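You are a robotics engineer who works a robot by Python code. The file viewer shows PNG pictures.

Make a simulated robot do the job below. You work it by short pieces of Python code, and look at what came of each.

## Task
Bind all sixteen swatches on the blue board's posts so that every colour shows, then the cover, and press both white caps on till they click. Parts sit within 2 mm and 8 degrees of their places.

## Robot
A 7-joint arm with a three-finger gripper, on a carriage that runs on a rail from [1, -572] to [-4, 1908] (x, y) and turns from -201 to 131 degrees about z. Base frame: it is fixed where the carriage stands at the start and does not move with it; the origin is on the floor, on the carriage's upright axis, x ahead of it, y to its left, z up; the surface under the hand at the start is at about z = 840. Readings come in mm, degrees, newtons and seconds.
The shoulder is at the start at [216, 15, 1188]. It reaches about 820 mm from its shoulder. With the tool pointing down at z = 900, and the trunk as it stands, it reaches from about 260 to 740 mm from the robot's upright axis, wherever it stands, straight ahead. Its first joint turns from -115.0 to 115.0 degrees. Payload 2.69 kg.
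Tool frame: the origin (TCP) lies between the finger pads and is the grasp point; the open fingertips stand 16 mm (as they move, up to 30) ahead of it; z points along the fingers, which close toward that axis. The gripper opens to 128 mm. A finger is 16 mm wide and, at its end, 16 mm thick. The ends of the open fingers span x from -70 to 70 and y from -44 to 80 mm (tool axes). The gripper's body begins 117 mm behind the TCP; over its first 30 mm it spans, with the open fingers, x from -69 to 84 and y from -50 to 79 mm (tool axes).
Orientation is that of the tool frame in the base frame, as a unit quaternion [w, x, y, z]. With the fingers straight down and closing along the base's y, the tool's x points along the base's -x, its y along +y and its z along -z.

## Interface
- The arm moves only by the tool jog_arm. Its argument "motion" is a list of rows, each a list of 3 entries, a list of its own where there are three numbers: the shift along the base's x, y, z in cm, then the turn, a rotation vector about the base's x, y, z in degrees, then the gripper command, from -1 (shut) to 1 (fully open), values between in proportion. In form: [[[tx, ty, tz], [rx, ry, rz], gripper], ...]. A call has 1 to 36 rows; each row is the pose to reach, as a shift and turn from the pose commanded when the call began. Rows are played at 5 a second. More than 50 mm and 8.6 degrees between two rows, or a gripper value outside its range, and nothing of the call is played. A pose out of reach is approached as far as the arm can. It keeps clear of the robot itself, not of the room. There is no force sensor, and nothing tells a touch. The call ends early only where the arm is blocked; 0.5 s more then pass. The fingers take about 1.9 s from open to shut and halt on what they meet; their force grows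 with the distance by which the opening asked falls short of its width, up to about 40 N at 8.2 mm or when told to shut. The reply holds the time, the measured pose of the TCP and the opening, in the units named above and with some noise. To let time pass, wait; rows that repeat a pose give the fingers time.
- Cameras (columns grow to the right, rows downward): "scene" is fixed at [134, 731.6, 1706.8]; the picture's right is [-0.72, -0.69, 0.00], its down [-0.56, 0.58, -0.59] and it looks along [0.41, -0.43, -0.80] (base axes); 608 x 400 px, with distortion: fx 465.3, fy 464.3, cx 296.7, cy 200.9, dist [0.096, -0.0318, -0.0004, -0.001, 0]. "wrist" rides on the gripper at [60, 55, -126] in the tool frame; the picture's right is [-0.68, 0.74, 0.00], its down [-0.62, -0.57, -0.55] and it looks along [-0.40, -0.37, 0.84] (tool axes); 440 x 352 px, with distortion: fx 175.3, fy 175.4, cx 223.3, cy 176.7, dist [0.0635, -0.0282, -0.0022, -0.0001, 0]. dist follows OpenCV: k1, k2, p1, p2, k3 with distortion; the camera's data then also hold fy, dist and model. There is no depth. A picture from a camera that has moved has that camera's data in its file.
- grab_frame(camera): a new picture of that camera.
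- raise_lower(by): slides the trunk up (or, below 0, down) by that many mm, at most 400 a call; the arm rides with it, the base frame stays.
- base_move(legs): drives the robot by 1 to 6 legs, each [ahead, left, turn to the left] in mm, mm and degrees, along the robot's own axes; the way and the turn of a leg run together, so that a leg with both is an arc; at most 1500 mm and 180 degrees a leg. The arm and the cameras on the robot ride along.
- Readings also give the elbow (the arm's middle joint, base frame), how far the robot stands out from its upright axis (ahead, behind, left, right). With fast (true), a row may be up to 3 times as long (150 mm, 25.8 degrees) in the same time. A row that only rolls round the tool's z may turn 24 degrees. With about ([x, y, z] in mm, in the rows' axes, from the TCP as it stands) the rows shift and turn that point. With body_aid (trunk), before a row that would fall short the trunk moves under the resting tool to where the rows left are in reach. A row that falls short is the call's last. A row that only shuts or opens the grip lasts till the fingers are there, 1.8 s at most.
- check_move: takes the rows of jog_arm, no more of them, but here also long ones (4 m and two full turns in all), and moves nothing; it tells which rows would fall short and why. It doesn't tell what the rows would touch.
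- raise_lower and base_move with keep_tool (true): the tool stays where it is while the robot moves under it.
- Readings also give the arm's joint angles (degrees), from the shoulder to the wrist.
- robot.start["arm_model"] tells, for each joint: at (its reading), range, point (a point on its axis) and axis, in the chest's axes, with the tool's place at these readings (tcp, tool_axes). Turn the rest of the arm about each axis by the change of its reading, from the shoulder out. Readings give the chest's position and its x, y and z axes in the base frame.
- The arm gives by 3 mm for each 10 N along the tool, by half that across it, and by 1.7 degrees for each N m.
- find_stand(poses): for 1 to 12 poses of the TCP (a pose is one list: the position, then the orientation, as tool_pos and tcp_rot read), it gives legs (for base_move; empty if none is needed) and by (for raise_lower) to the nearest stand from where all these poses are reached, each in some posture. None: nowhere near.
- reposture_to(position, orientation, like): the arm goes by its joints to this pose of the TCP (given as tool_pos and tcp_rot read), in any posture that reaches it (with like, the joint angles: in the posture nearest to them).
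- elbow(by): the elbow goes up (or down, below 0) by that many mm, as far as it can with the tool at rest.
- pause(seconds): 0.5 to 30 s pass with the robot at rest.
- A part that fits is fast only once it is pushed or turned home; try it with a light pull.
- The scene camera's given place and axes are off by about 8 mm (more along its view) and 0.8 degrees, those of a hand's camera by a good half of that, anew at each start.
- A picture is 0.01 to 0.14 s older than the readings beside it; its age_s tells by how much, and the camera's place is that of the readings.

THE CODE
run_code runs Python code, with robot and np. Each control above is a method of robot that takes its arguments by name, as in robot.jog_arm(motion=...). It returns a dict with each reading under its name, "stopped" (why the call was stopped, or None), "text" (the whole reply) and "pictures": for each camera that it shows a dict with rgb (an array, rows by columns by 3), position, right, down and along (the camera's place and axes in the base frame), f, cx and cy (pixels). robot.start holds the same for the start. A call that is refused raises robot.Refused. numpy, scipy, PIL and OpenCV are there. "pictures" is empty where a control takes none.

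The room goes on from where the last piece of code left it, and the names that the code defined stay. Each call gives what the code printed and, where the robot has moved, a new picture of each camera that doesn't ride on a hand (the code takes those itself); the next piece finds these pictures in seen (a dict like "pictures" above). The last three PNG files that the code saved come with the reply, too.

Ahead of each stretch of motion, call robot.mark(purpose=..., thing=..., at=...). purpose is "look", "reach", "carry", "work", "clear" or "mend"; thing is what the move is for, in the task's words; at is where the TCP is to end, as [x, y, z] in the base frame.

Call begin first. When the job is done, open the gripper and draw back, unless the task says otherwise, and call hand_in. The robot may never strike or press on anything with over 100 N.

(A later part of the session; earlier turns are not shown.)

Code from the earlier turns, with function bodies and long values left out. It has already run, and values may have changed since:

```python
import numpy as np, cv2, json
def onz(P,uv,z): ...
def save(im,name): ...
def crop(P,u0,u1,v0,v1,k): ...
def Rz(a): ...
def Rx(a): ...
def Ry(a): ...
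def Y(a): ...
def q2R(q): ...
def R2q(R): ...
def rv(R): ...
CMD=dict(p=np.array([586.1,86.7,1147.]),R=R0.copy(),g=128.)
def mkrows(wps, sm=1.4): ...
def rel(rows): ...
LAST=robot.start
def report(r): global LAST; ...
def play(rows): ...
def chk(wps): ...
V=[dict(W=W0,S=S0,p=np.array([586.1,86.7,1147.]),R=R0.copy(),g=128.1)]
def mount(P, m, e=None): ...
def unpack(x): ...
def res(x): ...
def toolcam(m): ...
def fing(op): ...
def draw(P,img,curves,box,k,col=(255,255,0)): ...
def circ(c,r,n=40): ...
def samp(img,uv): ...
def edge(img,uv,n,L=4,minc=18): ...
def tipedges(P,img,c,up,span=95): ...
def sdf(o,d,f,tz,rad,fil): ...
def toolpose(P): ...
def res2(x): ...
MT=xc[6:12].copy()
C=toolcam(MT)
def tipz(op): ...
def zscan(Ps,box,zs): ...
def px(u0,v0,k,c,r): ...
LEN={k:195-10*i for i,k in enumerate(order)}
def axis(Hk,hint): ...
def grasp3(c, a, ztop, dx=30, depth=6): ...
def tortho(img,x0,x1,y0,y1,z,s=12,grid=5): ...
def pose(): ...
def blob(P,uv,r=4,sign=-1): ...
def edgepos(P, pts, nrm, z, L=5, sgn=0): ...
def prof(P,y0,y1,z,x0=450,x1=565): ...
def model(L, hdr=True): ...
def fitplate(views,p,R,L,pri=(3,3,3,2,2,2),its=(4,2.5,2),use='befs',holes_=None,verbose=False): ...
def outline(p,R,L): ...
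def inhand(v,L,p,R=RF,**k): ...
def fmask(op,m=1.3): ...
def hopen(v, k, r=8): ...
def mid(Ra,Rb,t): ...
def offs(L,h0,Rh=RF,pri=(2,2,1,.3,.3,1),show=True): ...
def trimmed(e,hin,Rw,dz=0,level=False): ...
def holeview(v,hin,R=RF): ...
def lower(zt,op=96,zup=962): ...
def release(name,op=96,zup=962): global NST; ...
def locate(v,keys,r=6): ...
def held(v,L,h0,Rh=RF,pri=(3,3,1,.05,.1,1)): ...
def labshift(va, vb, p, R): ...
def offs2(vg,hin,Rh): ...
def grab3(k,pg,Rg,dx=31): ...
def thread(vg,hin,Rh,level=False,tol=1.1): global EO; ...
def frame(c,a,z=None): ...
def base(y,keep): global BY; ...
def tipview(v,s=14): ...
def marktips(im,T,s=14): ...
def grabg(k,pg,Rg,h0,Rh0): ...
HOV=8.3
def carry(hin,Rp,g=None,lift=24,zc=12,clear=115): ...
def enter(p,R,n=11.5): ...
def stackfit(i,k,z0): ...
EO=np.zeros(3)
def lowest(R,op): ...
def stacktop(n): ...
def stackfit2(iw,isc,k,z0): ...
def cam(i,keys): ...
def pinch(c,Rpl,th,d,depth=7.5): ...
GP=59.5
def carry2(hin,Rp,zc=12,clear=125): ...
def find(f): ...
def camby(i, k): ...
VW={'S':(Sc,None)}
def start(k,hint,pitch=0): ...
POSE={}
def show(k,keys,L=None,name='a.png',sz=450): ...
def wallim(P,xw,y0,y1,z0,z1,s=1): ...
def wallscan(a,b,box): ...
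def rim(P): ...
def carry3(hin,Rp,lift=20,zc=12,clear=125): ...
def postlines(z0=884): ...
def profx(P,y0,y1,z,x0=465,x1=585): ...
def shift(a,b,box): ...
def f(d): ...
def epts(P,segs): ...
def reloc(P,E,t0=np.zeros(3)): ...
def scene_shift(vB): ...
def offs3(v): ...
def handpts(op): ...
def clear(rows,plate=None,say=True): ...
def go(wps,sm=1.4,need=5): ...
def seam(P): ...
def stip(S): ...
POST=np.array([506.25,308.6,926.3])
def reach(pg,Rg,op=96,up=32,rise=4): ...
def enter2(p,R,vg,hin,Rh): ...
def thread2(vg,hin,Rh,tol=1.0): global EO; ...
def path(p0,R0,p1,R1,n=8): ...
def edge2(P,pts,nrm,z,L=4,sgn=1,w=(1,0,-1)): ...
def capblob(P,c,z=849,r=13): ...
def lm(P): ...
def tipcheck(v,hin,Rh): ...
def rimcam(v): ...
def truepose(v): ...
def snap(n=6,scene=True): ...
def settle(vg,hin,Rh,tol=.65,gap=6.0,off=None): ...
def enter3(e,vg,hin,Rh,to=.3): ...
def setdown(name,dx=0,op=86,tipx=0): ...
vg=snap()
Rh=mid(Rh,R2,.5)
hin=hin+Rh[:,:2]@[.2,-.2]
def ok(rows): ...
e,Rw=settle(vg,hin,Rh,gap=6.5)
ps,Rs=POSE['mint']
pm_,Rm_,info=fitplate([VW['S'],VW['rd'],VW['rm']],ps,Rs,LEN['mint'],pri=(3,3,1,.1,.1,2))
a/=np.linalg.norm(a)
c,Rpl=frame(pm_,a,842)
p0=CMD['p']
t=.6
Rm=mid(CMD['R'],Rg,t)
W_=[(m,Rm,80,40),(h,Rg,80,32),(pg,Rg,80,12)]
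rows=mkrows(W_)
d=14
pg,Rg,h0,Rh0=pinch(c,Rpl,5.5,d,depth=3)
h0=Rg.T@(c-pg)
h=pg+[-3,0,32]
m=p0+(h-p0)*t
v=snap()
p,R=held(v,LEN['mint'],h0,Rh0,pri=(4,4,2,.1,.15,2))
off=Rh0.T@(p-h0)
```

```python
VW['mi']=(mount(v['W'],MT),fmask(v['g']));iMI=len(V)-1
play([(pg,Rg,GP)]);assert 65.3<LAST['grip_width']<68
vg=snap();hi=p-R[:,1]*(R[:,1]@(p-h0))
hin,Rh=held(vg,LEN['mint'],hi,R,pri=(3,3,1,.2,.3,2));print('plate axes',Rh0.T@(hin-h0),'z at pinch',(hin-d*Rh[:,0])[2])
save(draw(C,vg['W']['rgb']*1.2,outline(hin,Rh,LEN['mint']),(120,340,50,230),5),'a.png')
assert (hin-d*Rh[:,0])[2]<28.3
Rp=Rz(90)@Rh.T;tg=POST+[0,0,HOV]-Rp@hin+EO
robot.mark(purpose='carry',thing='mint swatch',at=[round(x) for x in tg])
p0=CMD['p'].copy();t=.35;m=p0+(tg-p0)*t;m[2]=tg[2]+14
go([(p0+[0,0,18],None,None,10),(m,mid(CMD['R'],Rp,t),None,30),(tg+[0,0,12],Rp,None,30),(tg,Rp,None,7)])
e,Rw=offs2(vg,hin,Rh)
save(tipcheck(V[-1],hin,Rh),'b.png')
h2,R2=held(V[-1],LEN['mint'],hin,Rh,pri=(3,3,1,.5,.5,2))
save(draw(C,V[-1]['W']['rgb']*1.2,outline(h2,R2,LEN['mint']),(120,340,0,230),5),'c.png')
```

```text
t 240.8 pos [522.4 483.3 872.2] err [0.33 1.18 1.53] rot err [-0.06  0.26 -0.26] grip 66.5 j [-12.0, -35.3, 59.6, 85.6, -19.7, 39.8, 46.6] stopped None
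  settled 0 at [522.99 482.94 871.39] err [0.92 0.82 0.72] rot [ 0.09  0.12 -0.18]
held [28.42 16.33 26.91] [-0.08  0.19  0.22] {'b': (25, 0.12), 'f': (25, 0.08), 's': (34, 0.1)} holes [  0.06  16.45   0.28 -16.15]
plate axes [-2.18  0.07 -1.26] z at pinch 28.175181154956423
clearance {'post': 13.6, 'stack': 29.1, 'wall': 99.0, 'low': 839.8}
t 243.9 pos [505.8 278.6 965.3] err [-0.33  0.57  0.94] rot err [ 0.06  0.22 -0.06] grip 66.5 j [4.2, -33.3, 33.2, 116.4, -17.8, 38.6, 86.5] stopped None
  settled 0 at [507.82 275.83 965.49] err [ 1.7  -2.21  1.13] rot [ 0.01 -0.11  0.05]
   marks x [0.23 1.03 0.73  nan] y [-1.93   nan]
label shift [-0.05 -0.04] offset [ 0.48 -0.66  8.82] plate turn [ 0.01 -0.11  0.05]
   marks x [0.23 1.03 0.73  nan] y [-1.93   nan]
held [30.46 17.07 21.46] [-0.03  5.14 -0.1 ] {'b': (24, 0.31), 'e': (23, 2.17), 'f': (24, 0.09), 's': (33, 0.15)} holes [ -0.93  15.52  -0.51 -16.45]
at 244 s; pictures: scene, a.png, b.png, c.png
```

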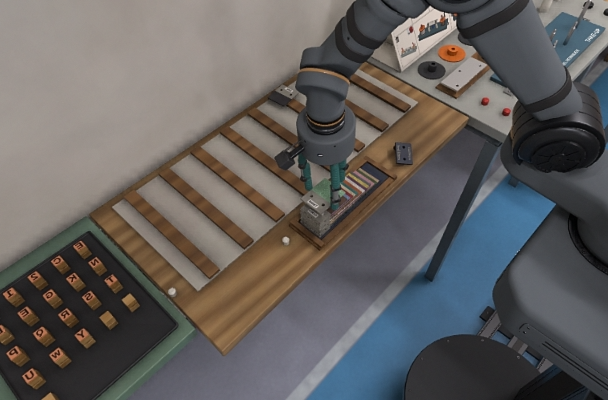

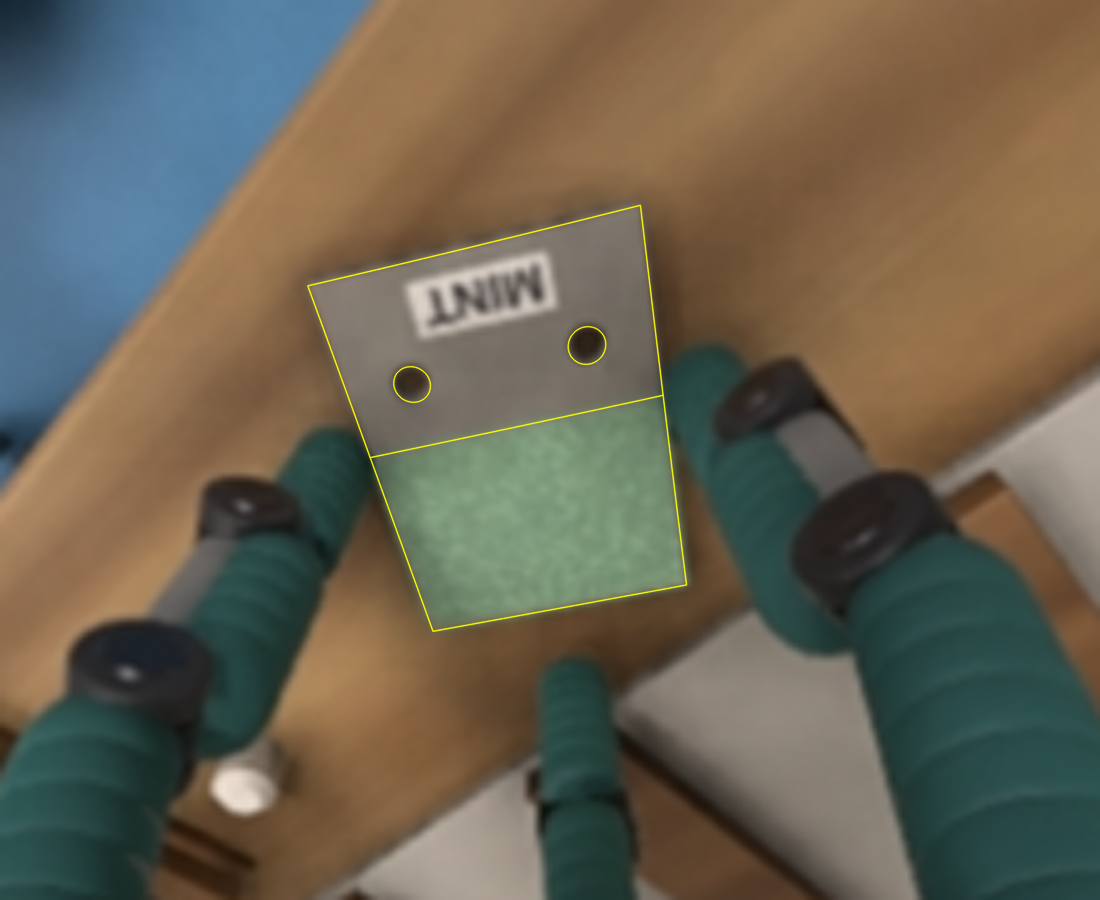

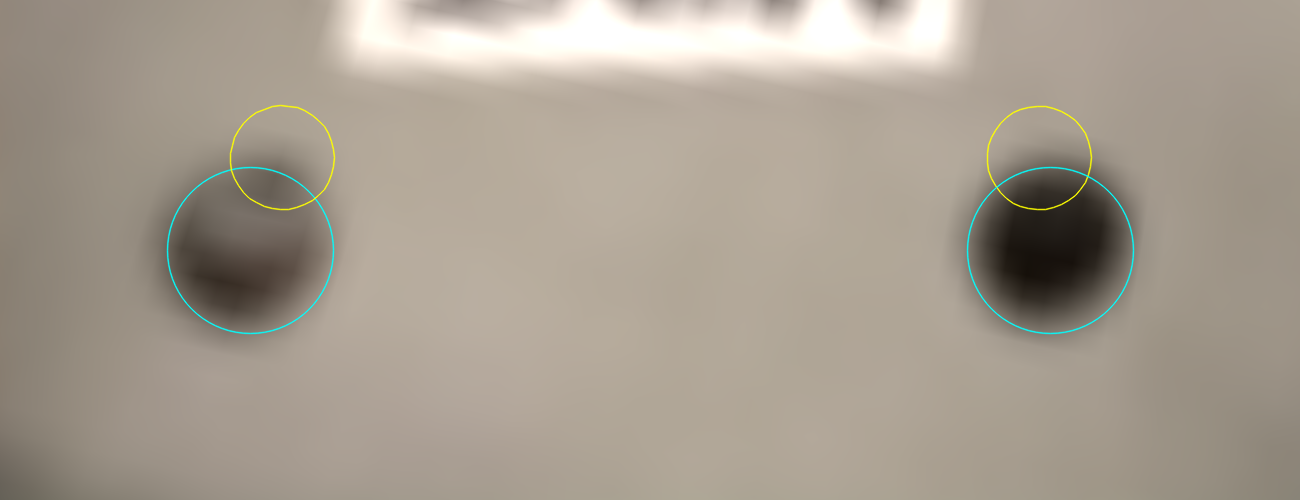

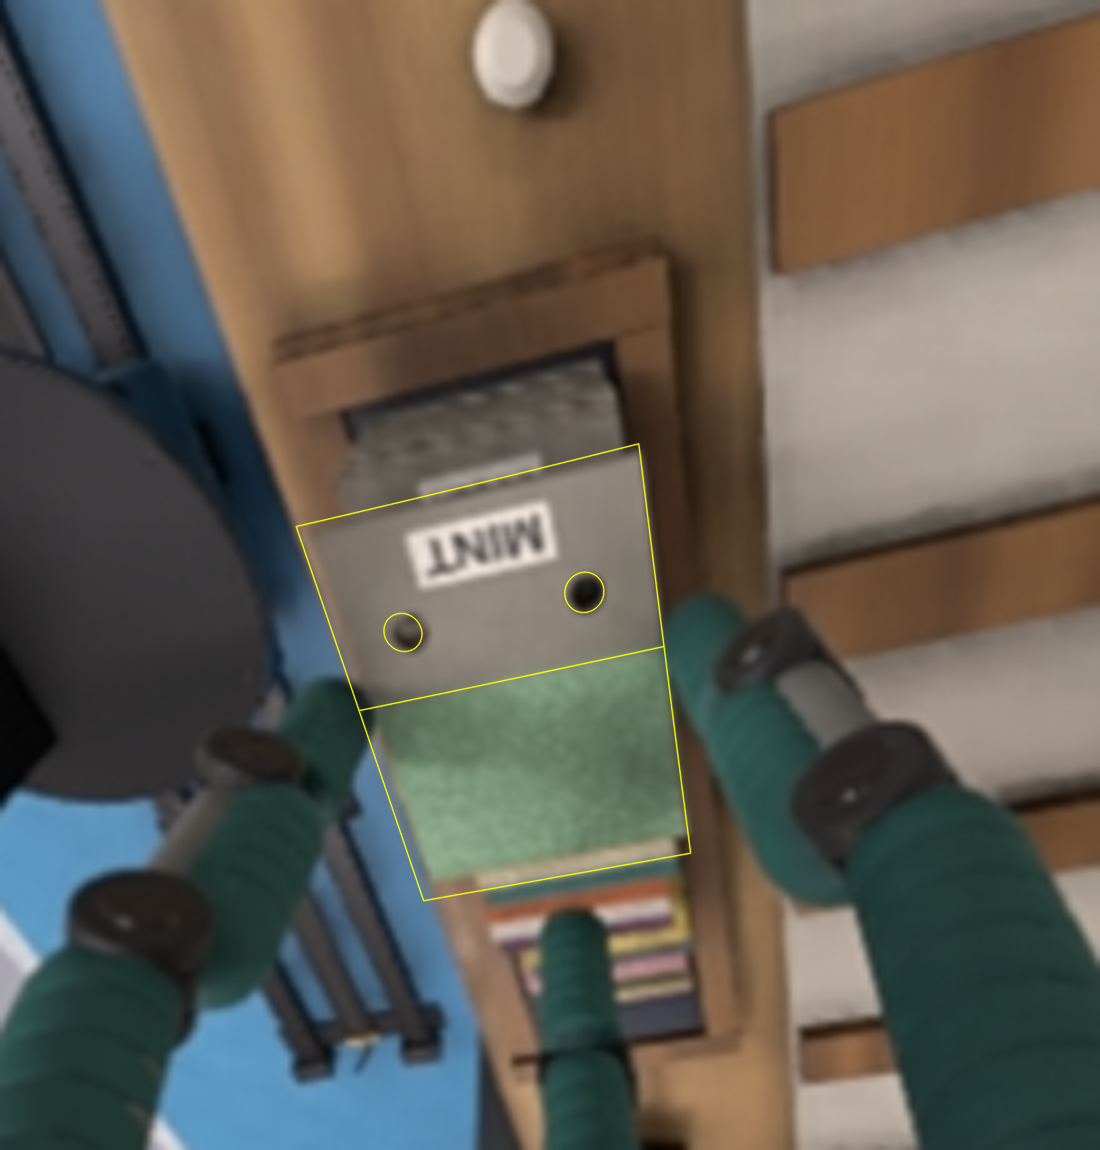

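```python
u=hin-C['position'];hin=hin-u/np.linalg.norm(u)*.6+Rh[:,:2]@[.1,.1]
e,Rw=settle(vg,hin,Rh,gap=6.3)
enter3(e,vg,hin,Rh,to=0)
```

```text
settled 0 at [507.82 275.83 965.49] err [ 1.7  -2.21  1.13] rot [ 0.01 -0.11  0.05]
   marks x [0.14 1.05 0.74  nan] y [-1.93   nan]
label shift [-0.04 -0.04] offset [ 0.45 -0.35  9.38] plate turn [ 0.01 -0.11  0.05]
t 244.7 pos [505.1 278.5 960.9] err [-0.57  0.27 -0.38] rot err [0.26 0.12 0.2 ] grip 66.5 j [4.1, -33.4, 33.8, 116.7, -17.7, 37.6, 87.0] stopped None
  settled 0 at [507.53 277.7  961.28] err [ 1.86 -0.53  0.  ] rot [ 0.21 -0.09  0.2 ]
   marks x [0.85 1.1  0.96  nan] y [-0.46   nan]
label shift [-0.04 -0.04] offset [-0.26  0.15  5.8 ] plate turn [ 0.21 -0.09  0.2 ]
t 245.8 pos [505.1 280.9 955.1] err [-0.7   2.82 -0.38] rot err [0.26 0.12 0.2 ] grip 66.5 j [4.1, -33.5, 34.8, 116.9, -17.5, 36.2, 87.8] stopped None
  settled 0 at [506.35 277.8  955.36] err [ 0.55 -0.28 -0.12] rot [0.12 0.01 0.21]
label shift [-0.05 -0.04] z lag -0.2513263443482856
   marks x [0.85 1.1  0.96  nan] y [-0.46   nan]
   marks x [-0.05  0.1  -0.16   nan] y [-1.11   nan]
at 246 s; pictures: scene, b.png
```

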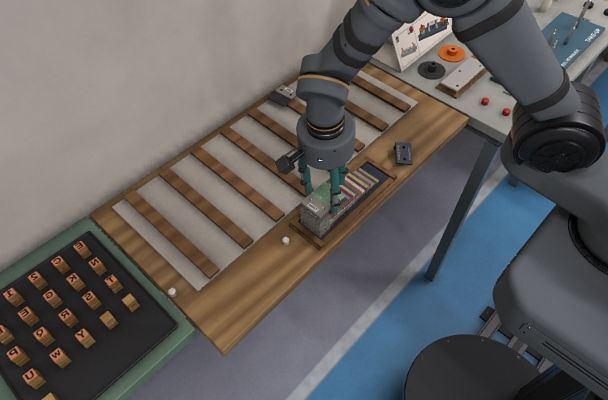

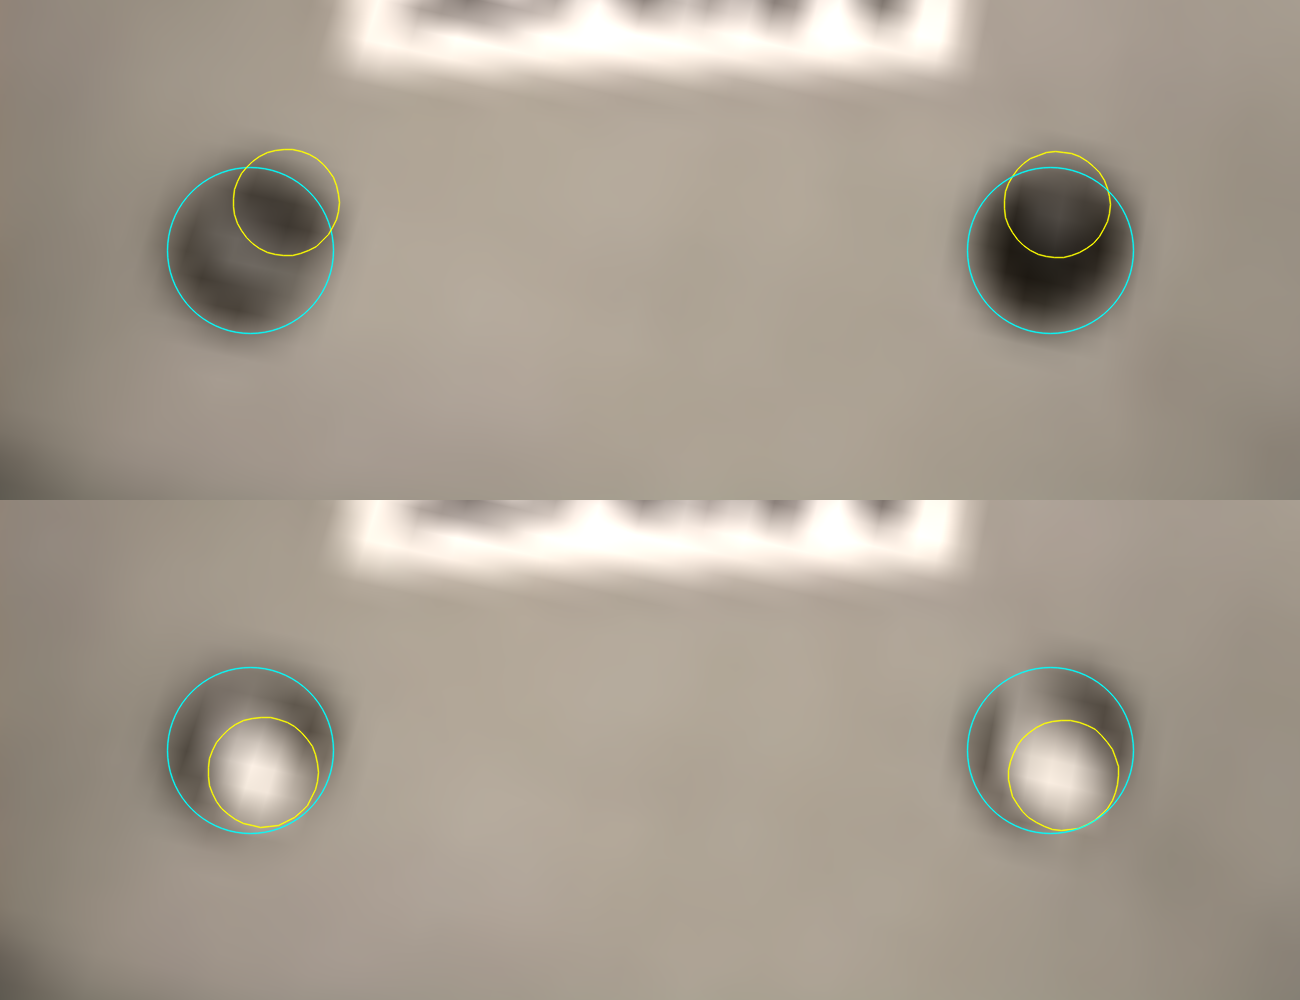

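```python
CMD['p']=CMD['p'].copy()
setdown('mint swatch',.3,op=84,tipx=1.2)
print(POSE['ink'])
save(show('ink',['S',2,3,'na']),'a.png')
```

```text
clearance {'post': 11.5, 'stack': 3.0, 'wall': 99.0, 'low': 906.7}
t 247.1 pos [505.6 279.5 937.6] err [-0.5   1.42 -0.48] rot err [ 0.36  0.05 -0.05] grip 66.5 j [7.3, -37.9, 38.5, 115.6, -17.3, 33.5, 90.3] stopped None
  settled 0 at [506.02 277.56 937.04] err [-0.08 -0.52 -1.04] rot [0.14 0.06 0.15]
lag -0.7558369100283926 [-0.02 -0.05]
t 247.8 pos [505.7 279.  937.9] err [-0.4   0.92 -0.18] rot err [ 0.36  0.05 -0.05] grip 84.2 j [7.3, -37.9, 38.4, 115.6, -17.3, 33.6, 90.3] stopped None
clearance {'post': 17.4, 'stack': 8.7, 'wall': 99.0, 'low': 909.8}
t 248.9 pos [506.6 278.7 969.3] err [0.5  0.62 0.3 ] rot err [ 0.36  0.05 -0.05] grip 84.2 j [6.9, -37.3, 33.4, 115.2, -17.8, 39.8, 86.9] stopped None
  settled 0 at [506.95 278.51 969.22] err [0.84 0.43 0.22] rot [ 0.25 -0.09  0.09]
(array([848.98,  55.46, 855.72]), array([[ 0.12,  0.99,  0.  ],
       [-0.99,  0.12,  0.02],
       [ 0.02, -0.  ,  1.  ]]))
at 249 s; pictures: scene, r.png, a.png
```

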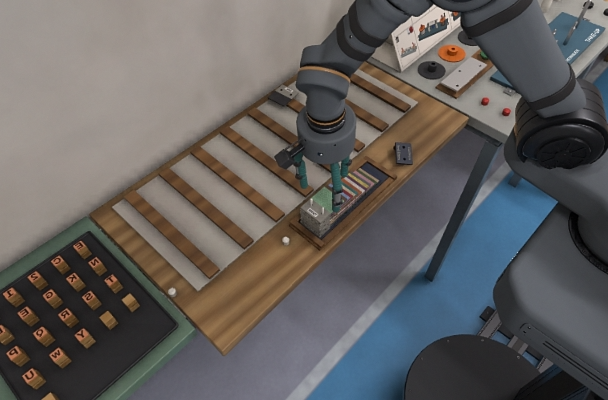

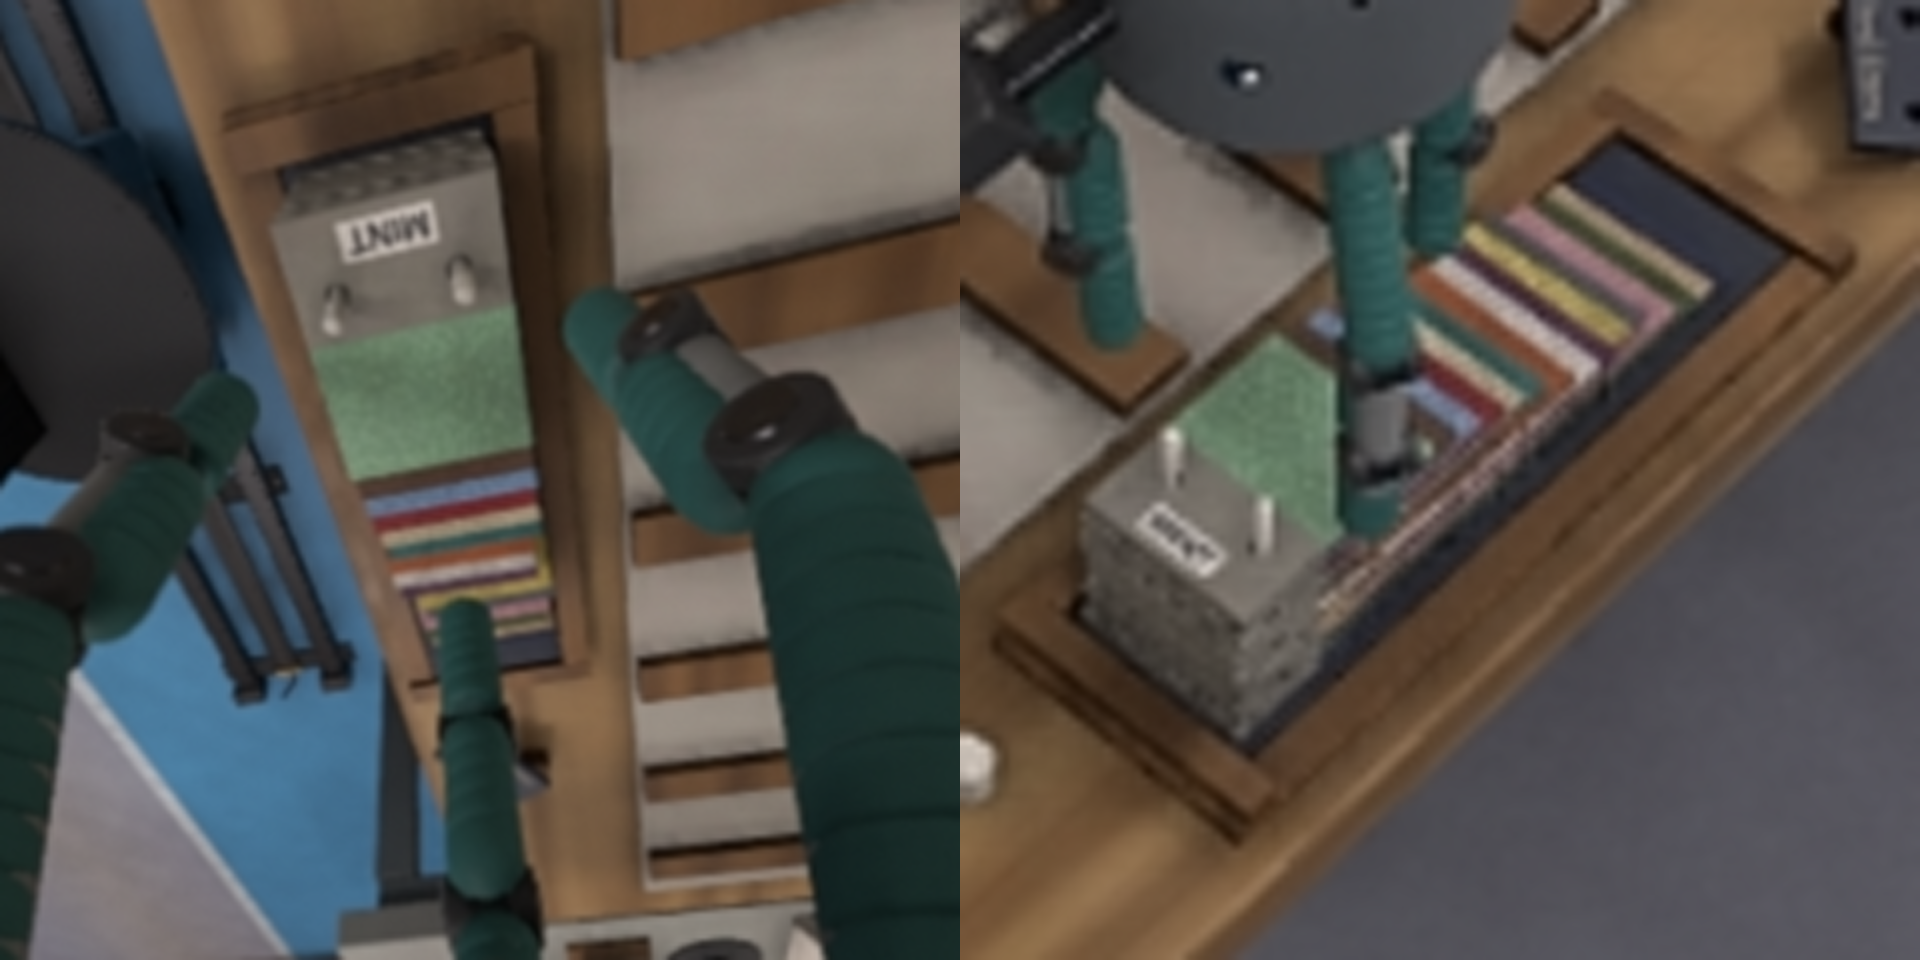

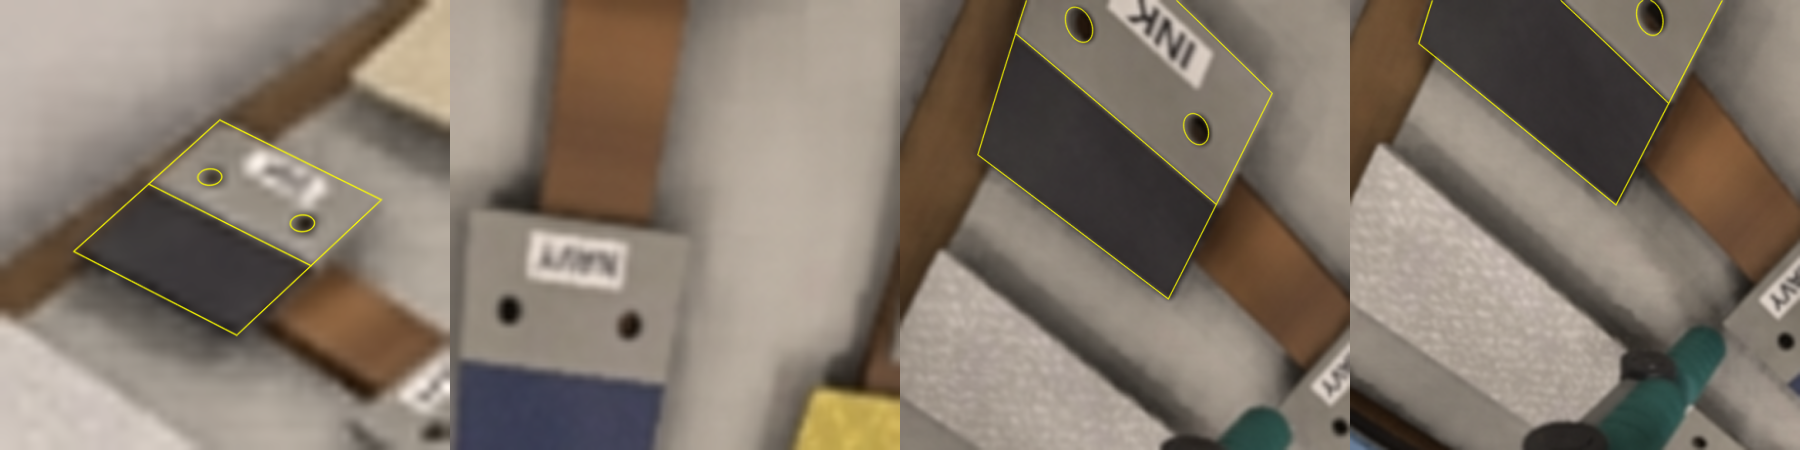

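```python
ps,Rs=POSE['ink'];a=Rs[:,0]*[1,1,0];a/=np.linalg.norm(a);c,Rpl=frame(ps,a,856.4);d=12.5
_,Rg0,_,_=pinch(c,Rpl,3,d,depth=3)
def tipat(X,R,op):
    Q=np.concatenate([circ(np.r_[f,tipz(op)],8) for f in fing(op)])@R.T;i=np.argmin(Q[:,2]);return np.array(X,float)-Q[i]
OPD=30;DR=140;x0=832
def dp(s,z=855.3):
    R=Ry(-(26-15*s))@Rg0;Q=circ(np.r_[fing(OPD)[0],tipz(OPD)],8)@R.T;cen=Q.mean(0)
    return np.array([x0+7-DR*s-cen[0],67.5-cen[1],z-Q[:,2].min()]),R
pa,Ra=dp(0)
for s in (0,1):
    q,Rq=dp(s);print(q,[(q+Rq@np.r_[f,tipz(OPD)]).round(1) for f in fing(OPD)])
p0=CMD['p'];R0=CMD['R'];h=pa+[-10,0,26]
Rm1=Ry(-4)@Rz(-125)@Rg0;Rm2=Ry(-15)@Rz(-62)@Rg0
m1=p0+(h-p0)*.36;m1[2]=p0[2]+2;m2=p0+(h-p0)*.7;m2[2]=945
W_=[(m1,Rm1,66,40),(m2,Rm2,45,40),(h,Ra,OPD,34),(pa,Ra,OPD,9)]
rows=mkrows(W_);clear(rows);print(len(rows),ok(rows))
dr=[dp(s)+(OPD,) for s in np.linspace(0,1,6)[1:]]
pg,Rg,h0,Rh0=pinch(c-[DR,0,0],Rpl,3,d,depth=3)
print(ok(rows[1::2]+[rows[-1]]+dr+[(pg+[0,0,12],Rg,80),(pg,Rg,80)]))
```

```text
[842.23  79.99 894.19] [array([838.9,  67.7, 858.8]), array([874.4,  72.6, 876.1]), array([852. , 104.3, 867.2])]
[711.27  79.99 890.17] [array([698.9,  67.7, 856.8]), array([737.7,  72.6, 864.4]), array([713.7, 104.3, 861.6])]
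clearance {'post': 19.8, 'stack': 30.5, 'wall': 15.4, 'low': 855.3}
28 would fall short: row 24 (row 24: the arm is stretched; short by 13.0 
would fall short: row 12 (row 12: the arm is stretched; short by 23.0
at 249 s; pictures: scene
```

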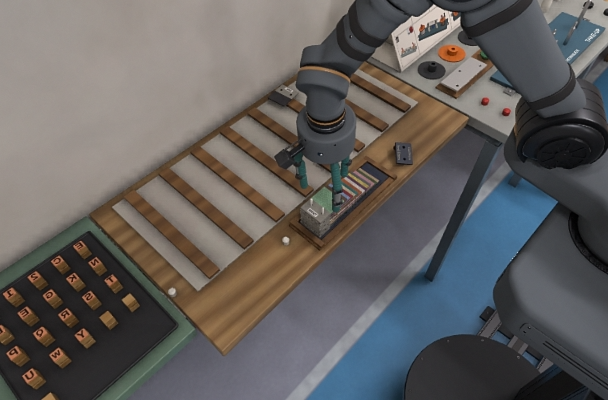

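```python
def ok(rows,n=150): 
    r=robot.check_move(motion=rel([(r[0],r[1],CMD['g']) for r in rows[:36]]));return r['text'][:n]
def plan(l0,l1,l2,tx=0):
    global dp
    def dp(s,z=855.3):
        R=Ry(-(l0-(l0-10)*s))@Rg0;Q=circ(np.r_[fing(OPD)[0],tipz(OPD)],8)@R.T;cen=Q.mean(0)
        return np.array([x0+7-DR*s-cen[0],67.5-cen[1],z-Q[:,2].min()]),R
    pa,Ra=dp(0);h=pa+[-12,0,24]
    Rm1=Rx(tx)@Ry(-l1)@Rz(-125)@Rg0;Rm2=Rx(tx)@Ry(-l2)@Rz(-62)@Rg0
    m1=p0+(h-p0)*.36;m1[2]=p0[2]+2;m2=p0+(h-p0)*.7;m2[2]=945
    return [(m1,Rm1,66,40),(m2,Rm2,45,40),(h,Ra,OPD,34),(pa,Ra,OPD,9)]
for l0,l1,l2,tx in [(26,4,15,0),(26,0,10,0),(26,8,20,0),(28,4,17,0),(30,4,18,0),(24,2,12,0),(26,4,15,-6),(26,4,15,6)]:
    W_=plan(l0,l1,l2,tx);rows=mkrows(W_);print(l0,l1,l2,tx,len(rows),ok(rows))
    dr=[dp(s)+(OPD,) for s in np.linspace(0,1,5)[1:]]
    print('     ',ok(rows+dr+[(pg+[0,0,12],Rg,80),(pg,Rg,80)]))
```

```text
26 4 15 0 28 would fall short: row 24 (row 24: the arm is stretched; short by 12.0 mm and 266.0 degrees; another posture of the arm reaches the last pose; with bod
      would fall short: row 24 (row 24: the arm is stretched; short by 12.0 mm and 266.0 degrees; another posture of the arm reaches the last pose; with bod
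26 0 10 0 28 would fall short: row 24 (row 24: the arm is stretched; short by 12.0 mm and 268.0 degrees; another posture of the arm reaches the last pose; with bod
      would fall short: row 24 (row 24: the arm is stretched; short by 12.0 mm and 268.0 degrees; another posture of the arm reaches the last pose; with bod
26 8 20 0 28 would fall short: row 24 (row 24: the arm is stretched; short by 12.0 mm and 261.0 degrees; another posture of the arm reaches the last pose; with bod
      would fall short: row 24 (row 24: the arm is stretched; short by 12.0 mm and 261.0 degrees; another posture of the arm reaches the last pose; with bod
28 4 17 0 28 would fall short: row 24 (row 24: the arm is stretched; short by 11.0 mm and 259.0 degrees; another posture of the arm reaches the last pose; with bod
      would fall short: row 24 (row 24: the arm is stretched; short by 11.0 mm and 259.0 degrees; another posture of the arm reaches the last pose; with bod
30 4 18 0 28 would fall short: row 24 (row 24: the arm is stretched; short by 12.0 mm and 255.0 degrees; another posture of the arm reaches the last pose; with bod
      would fall short: row 24 (row 24: the arm is stretched; short by 12.0 mm and 255.0 degrees; another posture of the arm reaches the last pose; with bod
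24 2 12 0 28 would fall short: row 24 (row 24: the arm is stretched; short by 13.0 mm and 271.0 degrees; another posture of the arm reaches the last pose; with bod
      would fall short: row 24 (row 24: the arm is stretched; short by 13.0 mm and 271.0 degrees; another posture of the arm reaches the last pose; with bod
26 4 15 -6 28 would fall short: row 24 (row 24: the arm is stretched; short by 13.0 mm and 266.0 degrees; another posture of the arm reaches the last pose; with bod
      would fall short: row 24 (row 24: the arm is stretched; short by 13.0 mm and 266.0 degrees; another posture of the arm reaches the last pose; with bod
26 4 15 6 28 would fall short: row 24 (row 24: the arm is stretched; short by 11.0 mm and 265.0 degrees; another posture of the arm reaches the last pose; with bod
      would fall short: row 24 (row 24: the arm is stretched; short by 11.0 mm and 265.0 degrees; another posture of the arm reaches the last pose; with bod
at 249 s; pictures: scene
```

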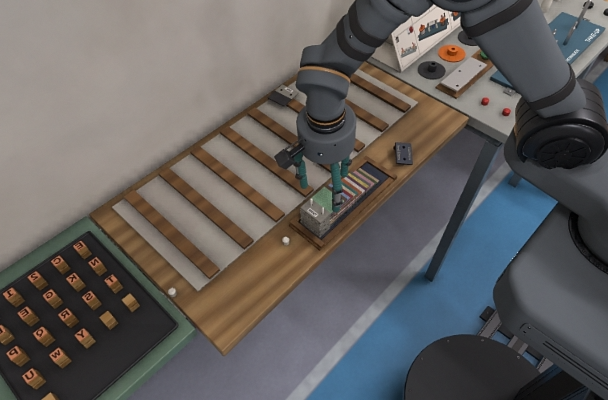

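```python
_rel=rel
def rel(rows):
    M=_rel(rows);prev=np.zeros(3)
    for r in M:
        w=np.array(r[1],float);n=np.linalg.norm(w)
        if n>90:
            w2=w*(1-360/n)
            if np.linalg.norm(w2-prev)<np.linalg.norm(w-prev): w=w2
        r[1]=[float(x) for x in w];prev=w
    return M
W_=plan(26,4,15);rows=mkrows(W_);print(len(rows),ok(rows));clear(rows)
dr=[dp(s)+(OPD,) for s in np.linspace(0,1,5)[1:]]
print(ok(rows+dr+[(pg+[0,0,12],Rg,80),(pg,Rg,80)]))
M=rel(rows);w=np.array([r[1] for r in M]);print(np.linalg.norm(np.diff(w,axis=0),axis=1).round(1))
```

```text
28 every row is in reach
clearance {'post': 19.8, 'stack': 30.5, 'wall': 15.4, 'low': 855.3}
every row is in reach
[7.7 7.9 8.3 7.9 8.3 7.9 7.9 8.3 7.9 8.3 7.9 8.3 7.9 7.9 8.3 7.9 8.4 8.  8.5 8.1 8.1 8.5 7.3 2.5 0.  0.  0. ]
at 249 s; pictures: scene
```

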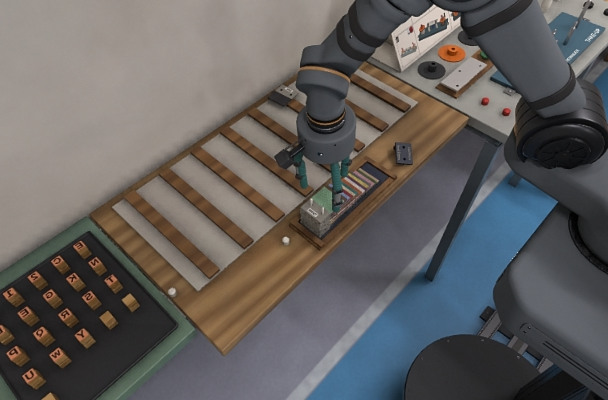

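```python
robot.mark(purpose='reach',thing='ink swatch',at=[round(x) for x in W_[-1][0]])
go(W_)
v=snap();print('z lag',(v['p'][2]+v['tz'])/2-CMD['p'][2])
p,R=held(v,LEN['ink'],CMD['R'].T@(c-CMD['p']),CMD['R'].T@Rpl,pri=(4,4,2,.5,.5,2));print('world',CMD['p']+CMD['R']@p,(CMD['R']@R)[:,0])
save(draw(C,v['W']['rgb']*1.2,outline(p,R,LEN['ink']),(0,440,0,352),3),'a.png')
```

```text
clearance {'post': 19.8, 'stack': 30.5, 'wall': 15.4, 'low': 855.3}
t 254.9 pos [841.1  80.5 896.3] err [-1.13  0.51  2.11] rot err [-0.31 -0.22  0.11] grip 31.1 j [20.7, -17.4, 80.6, 35.8, -5.1, 44.4, -146.6] stopped None
  settled 0 at [842.57  80.61 896.37] err [0.34 0.62 2.17] rot [-0.23 -0.08  0.15]
z lag 2.139083950450299
held [16.04 22.83 38.83] [ 0.14 -0.72 -1.23] {'b': (13, 0.11), 'e': (18, 0.28), 'f': (10, 0.13), 's': (16, 0.05)} holes [  0.41  15.95   0.64 -15.99]
world [851.93  55.47 854.31] [ 0.1  -0.99  0.01]
at 255 s; pictures: scene, a.png
```

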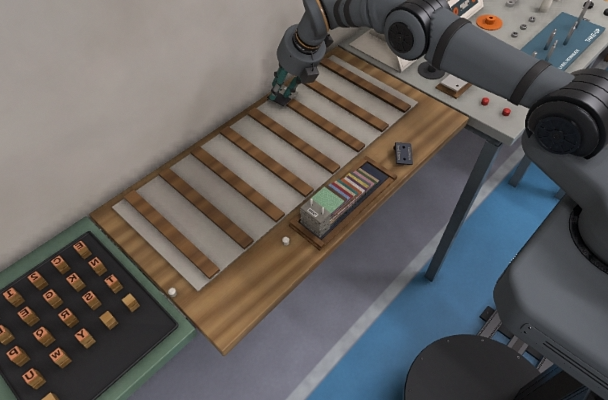

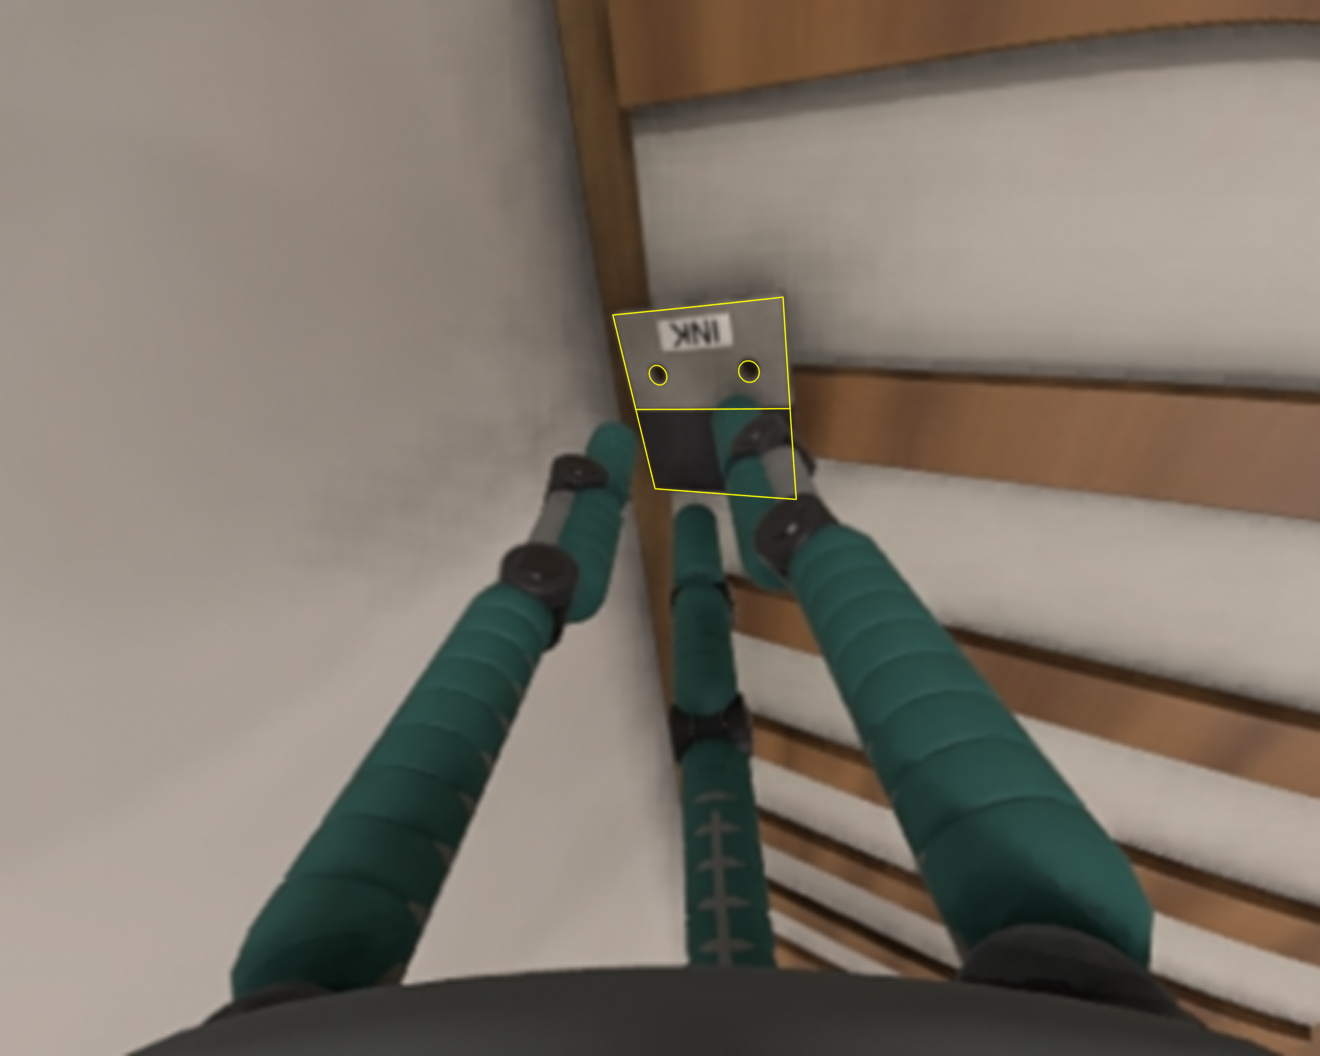

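```python
q,_=dp(1)
robot.mark(purpose='work',thing='ink swatch',at=[round(x) for x in q])
go([dp(.04)+(OPD,6)]+[dp(s)+(OPD,14) for s in np.linspace(.2,1,5)])
v=snap();print('z lag',(v['p'][2]+v['tz'])/2-CMD['p'][2])
p,R=held(v,LEN['ink'],CMD['R'].T@(c+[2-DR,0,0]-CMD['p']),CMD['R'].T@Rpl,pri=(6,4,2,.5,.5,5));print('world',CMD['p']+CMD['R']@p,(CMD['R']@R)[:,0])
save(draw(C,v['W']['rgb']*1.2,outline(p,R,LEN['ink']),(0,440,0,352),3),'a.png')
```

```text
clearance {'post': 99.0, 'stack': 99.0, 'wall': 15.8, 'low': 855.3}
t 257.8 pos [709.7  82.3 889.7] err [-2.15  2.31 -0.12] rot err [-0.05 -0.01 -0.24] grip 31.1 j [32.1, -31.9, 64.8, 68.1, -6.6, 43.6, -141.7] stopped None
  settled 0 at [710.57  82.49 888.54] err [-1.28  2.51 -1.28] rot [ 0.04  0.09 -0.16]
z lag -0.7030331553237374
held [12.25 10.67 29.35] [ 0.01 -0.01 -5.98] {'b': (11, 0.08), 's': (5, 0.11)} holes [ -2.65  22.22   1.69 -10.31]
world [715.81  65.32 859.91] [ 0.02 -1.    0.  ]
at 258 s; pictures: scene, a.png
```

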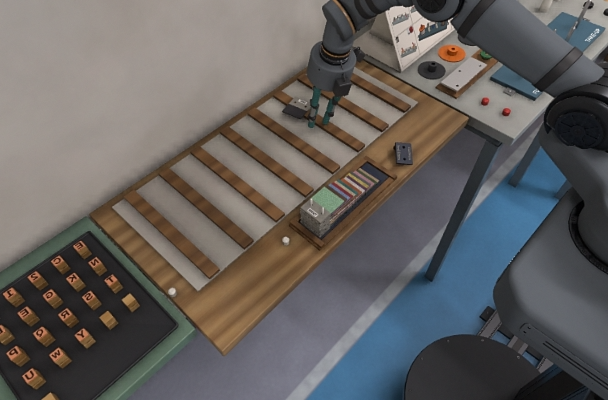

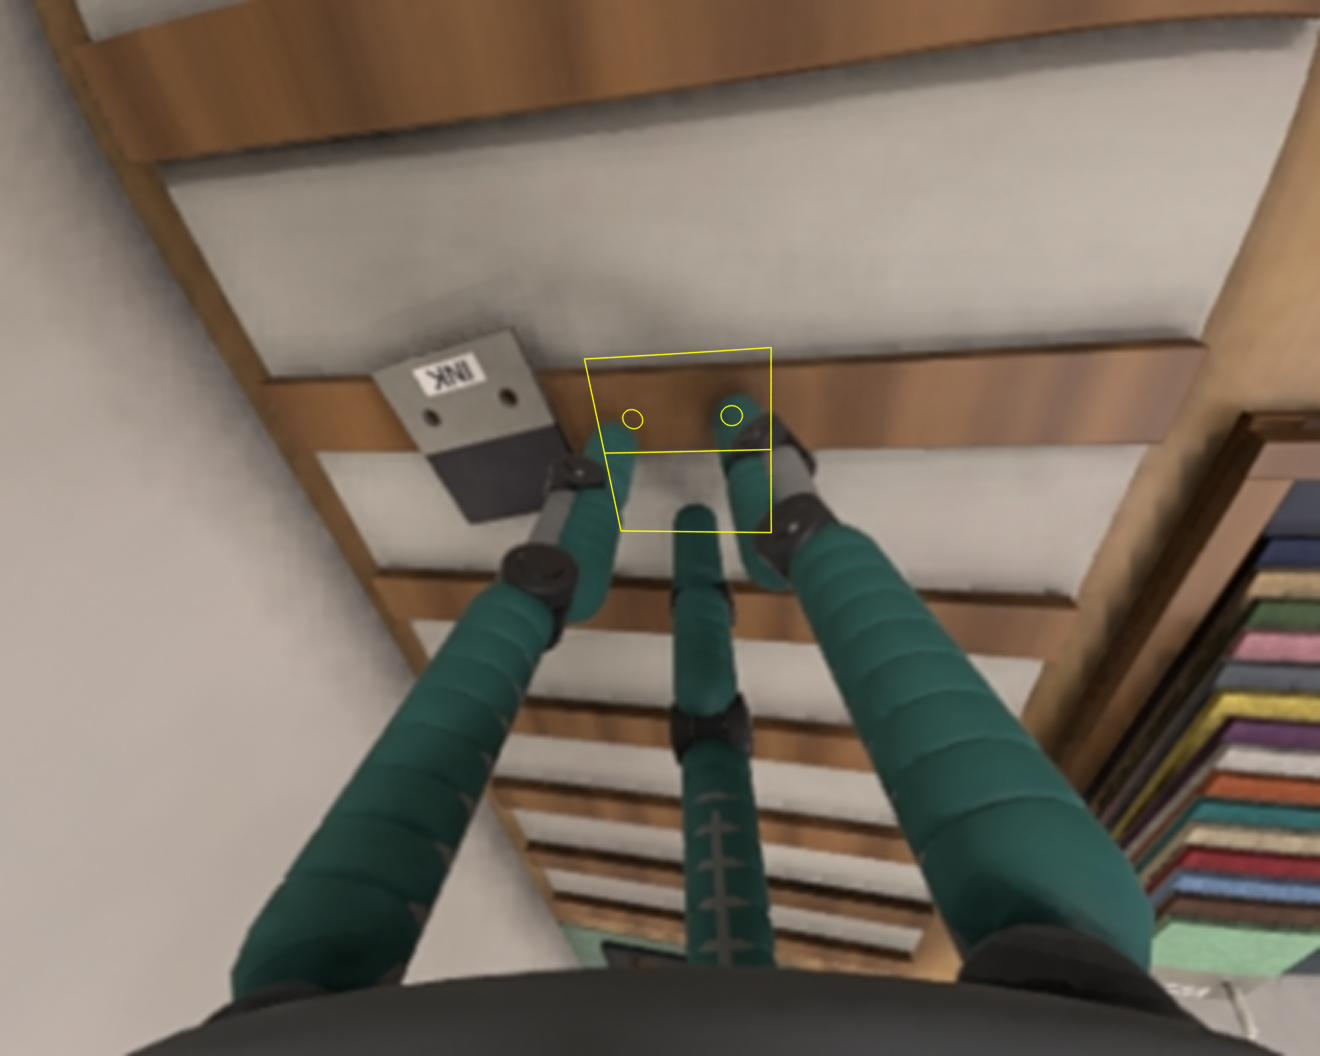

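```python
P=mount(v['W'],MT);VW['ik']=(P,fmask(v['g']));S2=dict(VW['S'][0]);S2['rgb']=v['S']['rgb'];VW['S2']=(S2,None)
hs=[blob(P,np.array(u)/3-.33,4) for u in ((432,418),(508,397))];H=onz(P,np.array(hs),856);print(H,np.linalg.norm(H[0]-H[1]))
b=(H[0]-H[1]);b/=np.linalg.norm(b);a1=np.cross(b,[0,0,1]);c1,R1=frame(H.mean(0),a1,856.4)
p,R,info=fitplate([VW['ik'],VW['S2']],c1,R1,45,pri=(4,4,4,8,8,5));print(p,R,info);POSE['ink']=(p,R)
print('centre',p-12.5*R[:,0],'corners',[(p+R@q).round(1) for q in np.array([[20,28,0],[20,-28,0],[-45,-28,0],[-45,28,0]])])
save(show('ink',['S2','ik'],sz=700),'a.png')
```

```text
[[803.74  67.92 856.  ]
 [772.73  60.87 856.  ]] 31.801212574566126
[789.41  65.84 854.78] [[ 0.21  0.98 -0.  ]
 [-0.98  0.21  0.02]
 [ 0.02  0.    1.  ]] {'b': (50, 0.32), 'e': (46, 0.32), 'f': (33, 0.11), 's': (59, 0.21)}
centre [786.75  78.05 854.57] corners [array([821. ,  52.2, 855.1]), array([766.3,  40.4, 855.1]), array([752.5, 103.9, 854. ]), array([807.2, 115.7, 854. ])]
at 258 s; pictures: a.png
```

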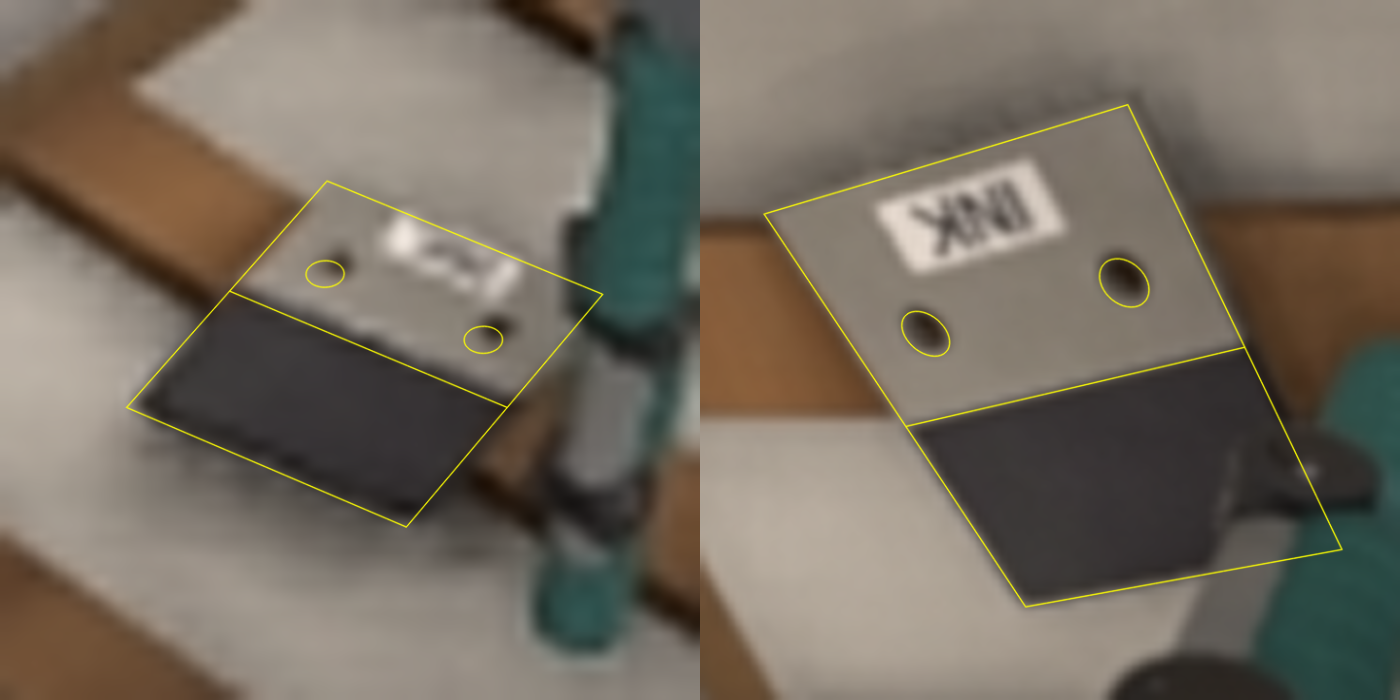

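```python
def dq(x,y,z,l=18):
    R=Ry(-l)@Rg0;Q=circ(np.r_[fing(OPD)[0],tipz(OPD)],8)@R.T;cen=Q.mean(0)
    return np.array([x+7-cen[0],y-cen[1],z-Q[:,2].min()]),R
W1=[dq(700,68,868,11)+(OPD,14),dq(790,71,868)+(OPD,30),dq(795,71,854)+(OPD,7)]
W2=[dq(792,71,853.8)+(OPD,4),dq(728,64,853.8)+(OPD,8)]
rows=mkrows(W1+W2);print(len(rows),ok(rows));clear(rows)
assert ok(rows).startswith('every')
robot.mark(purpose='mend',thing='ink swatch',at=[round(x) for x in W2[-1][0]])
go(W1);print('z lag',LAST['tool_pos'][2]-CMD['p'][2]);va=snap()
go(W2);v=snap();print('z lag',(v['p'][2]+v['tz'])/2-CMD['p'][2])
save(np.hstack([crop(va['W'],120,340,50,230,4),crop(v['W'],120,340,50,230,4)]),'a.png')
```

```text
17 every row is in reach
clearance {'post': 99.0, 'stack': 99.0, 'wall': 51.0, 'low': 853.8}
clearance {'post': 99.0, 'stack': 99.0, 'wall': 50.0, 'low': 854.0}
t 259.6 pos [807.7  84.2 894.4] err [-2.42  0.71  3.34] rot err [ 0.1  -0.07 -0.12] grip 31.1 j [17.2, -13.1, 80.1, 33.7, -9.9, 57.2, -149.3] stopped None
z lag 3.3416586676809175
  settled 0 at [808.93  84.68 893.88] err [-1.19  1.2   2.82] rot [0.04 0.19 0.04]
clearance {'post': 99.0, 'stack': 99.0, 'wall': 50.2, 'low': 853.8}
t 262.0 pos [741.4  78.7 891.6] err [-1.72  2.21  0.74] rot err [ 0.13 -0.23 -0.01] grip 31.2 j [37.1, -37.8, 66.6, 66.7, -3.1, 33.6, -139.3] stopped None
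  settled 0 at [742.97  79.01 889.93] err [-0.15  2.52 -0.93] rot [-0.   -0.08  0.04]
z lag -0.09442953799634779
at 262 s; pictures: scene, a.png
```

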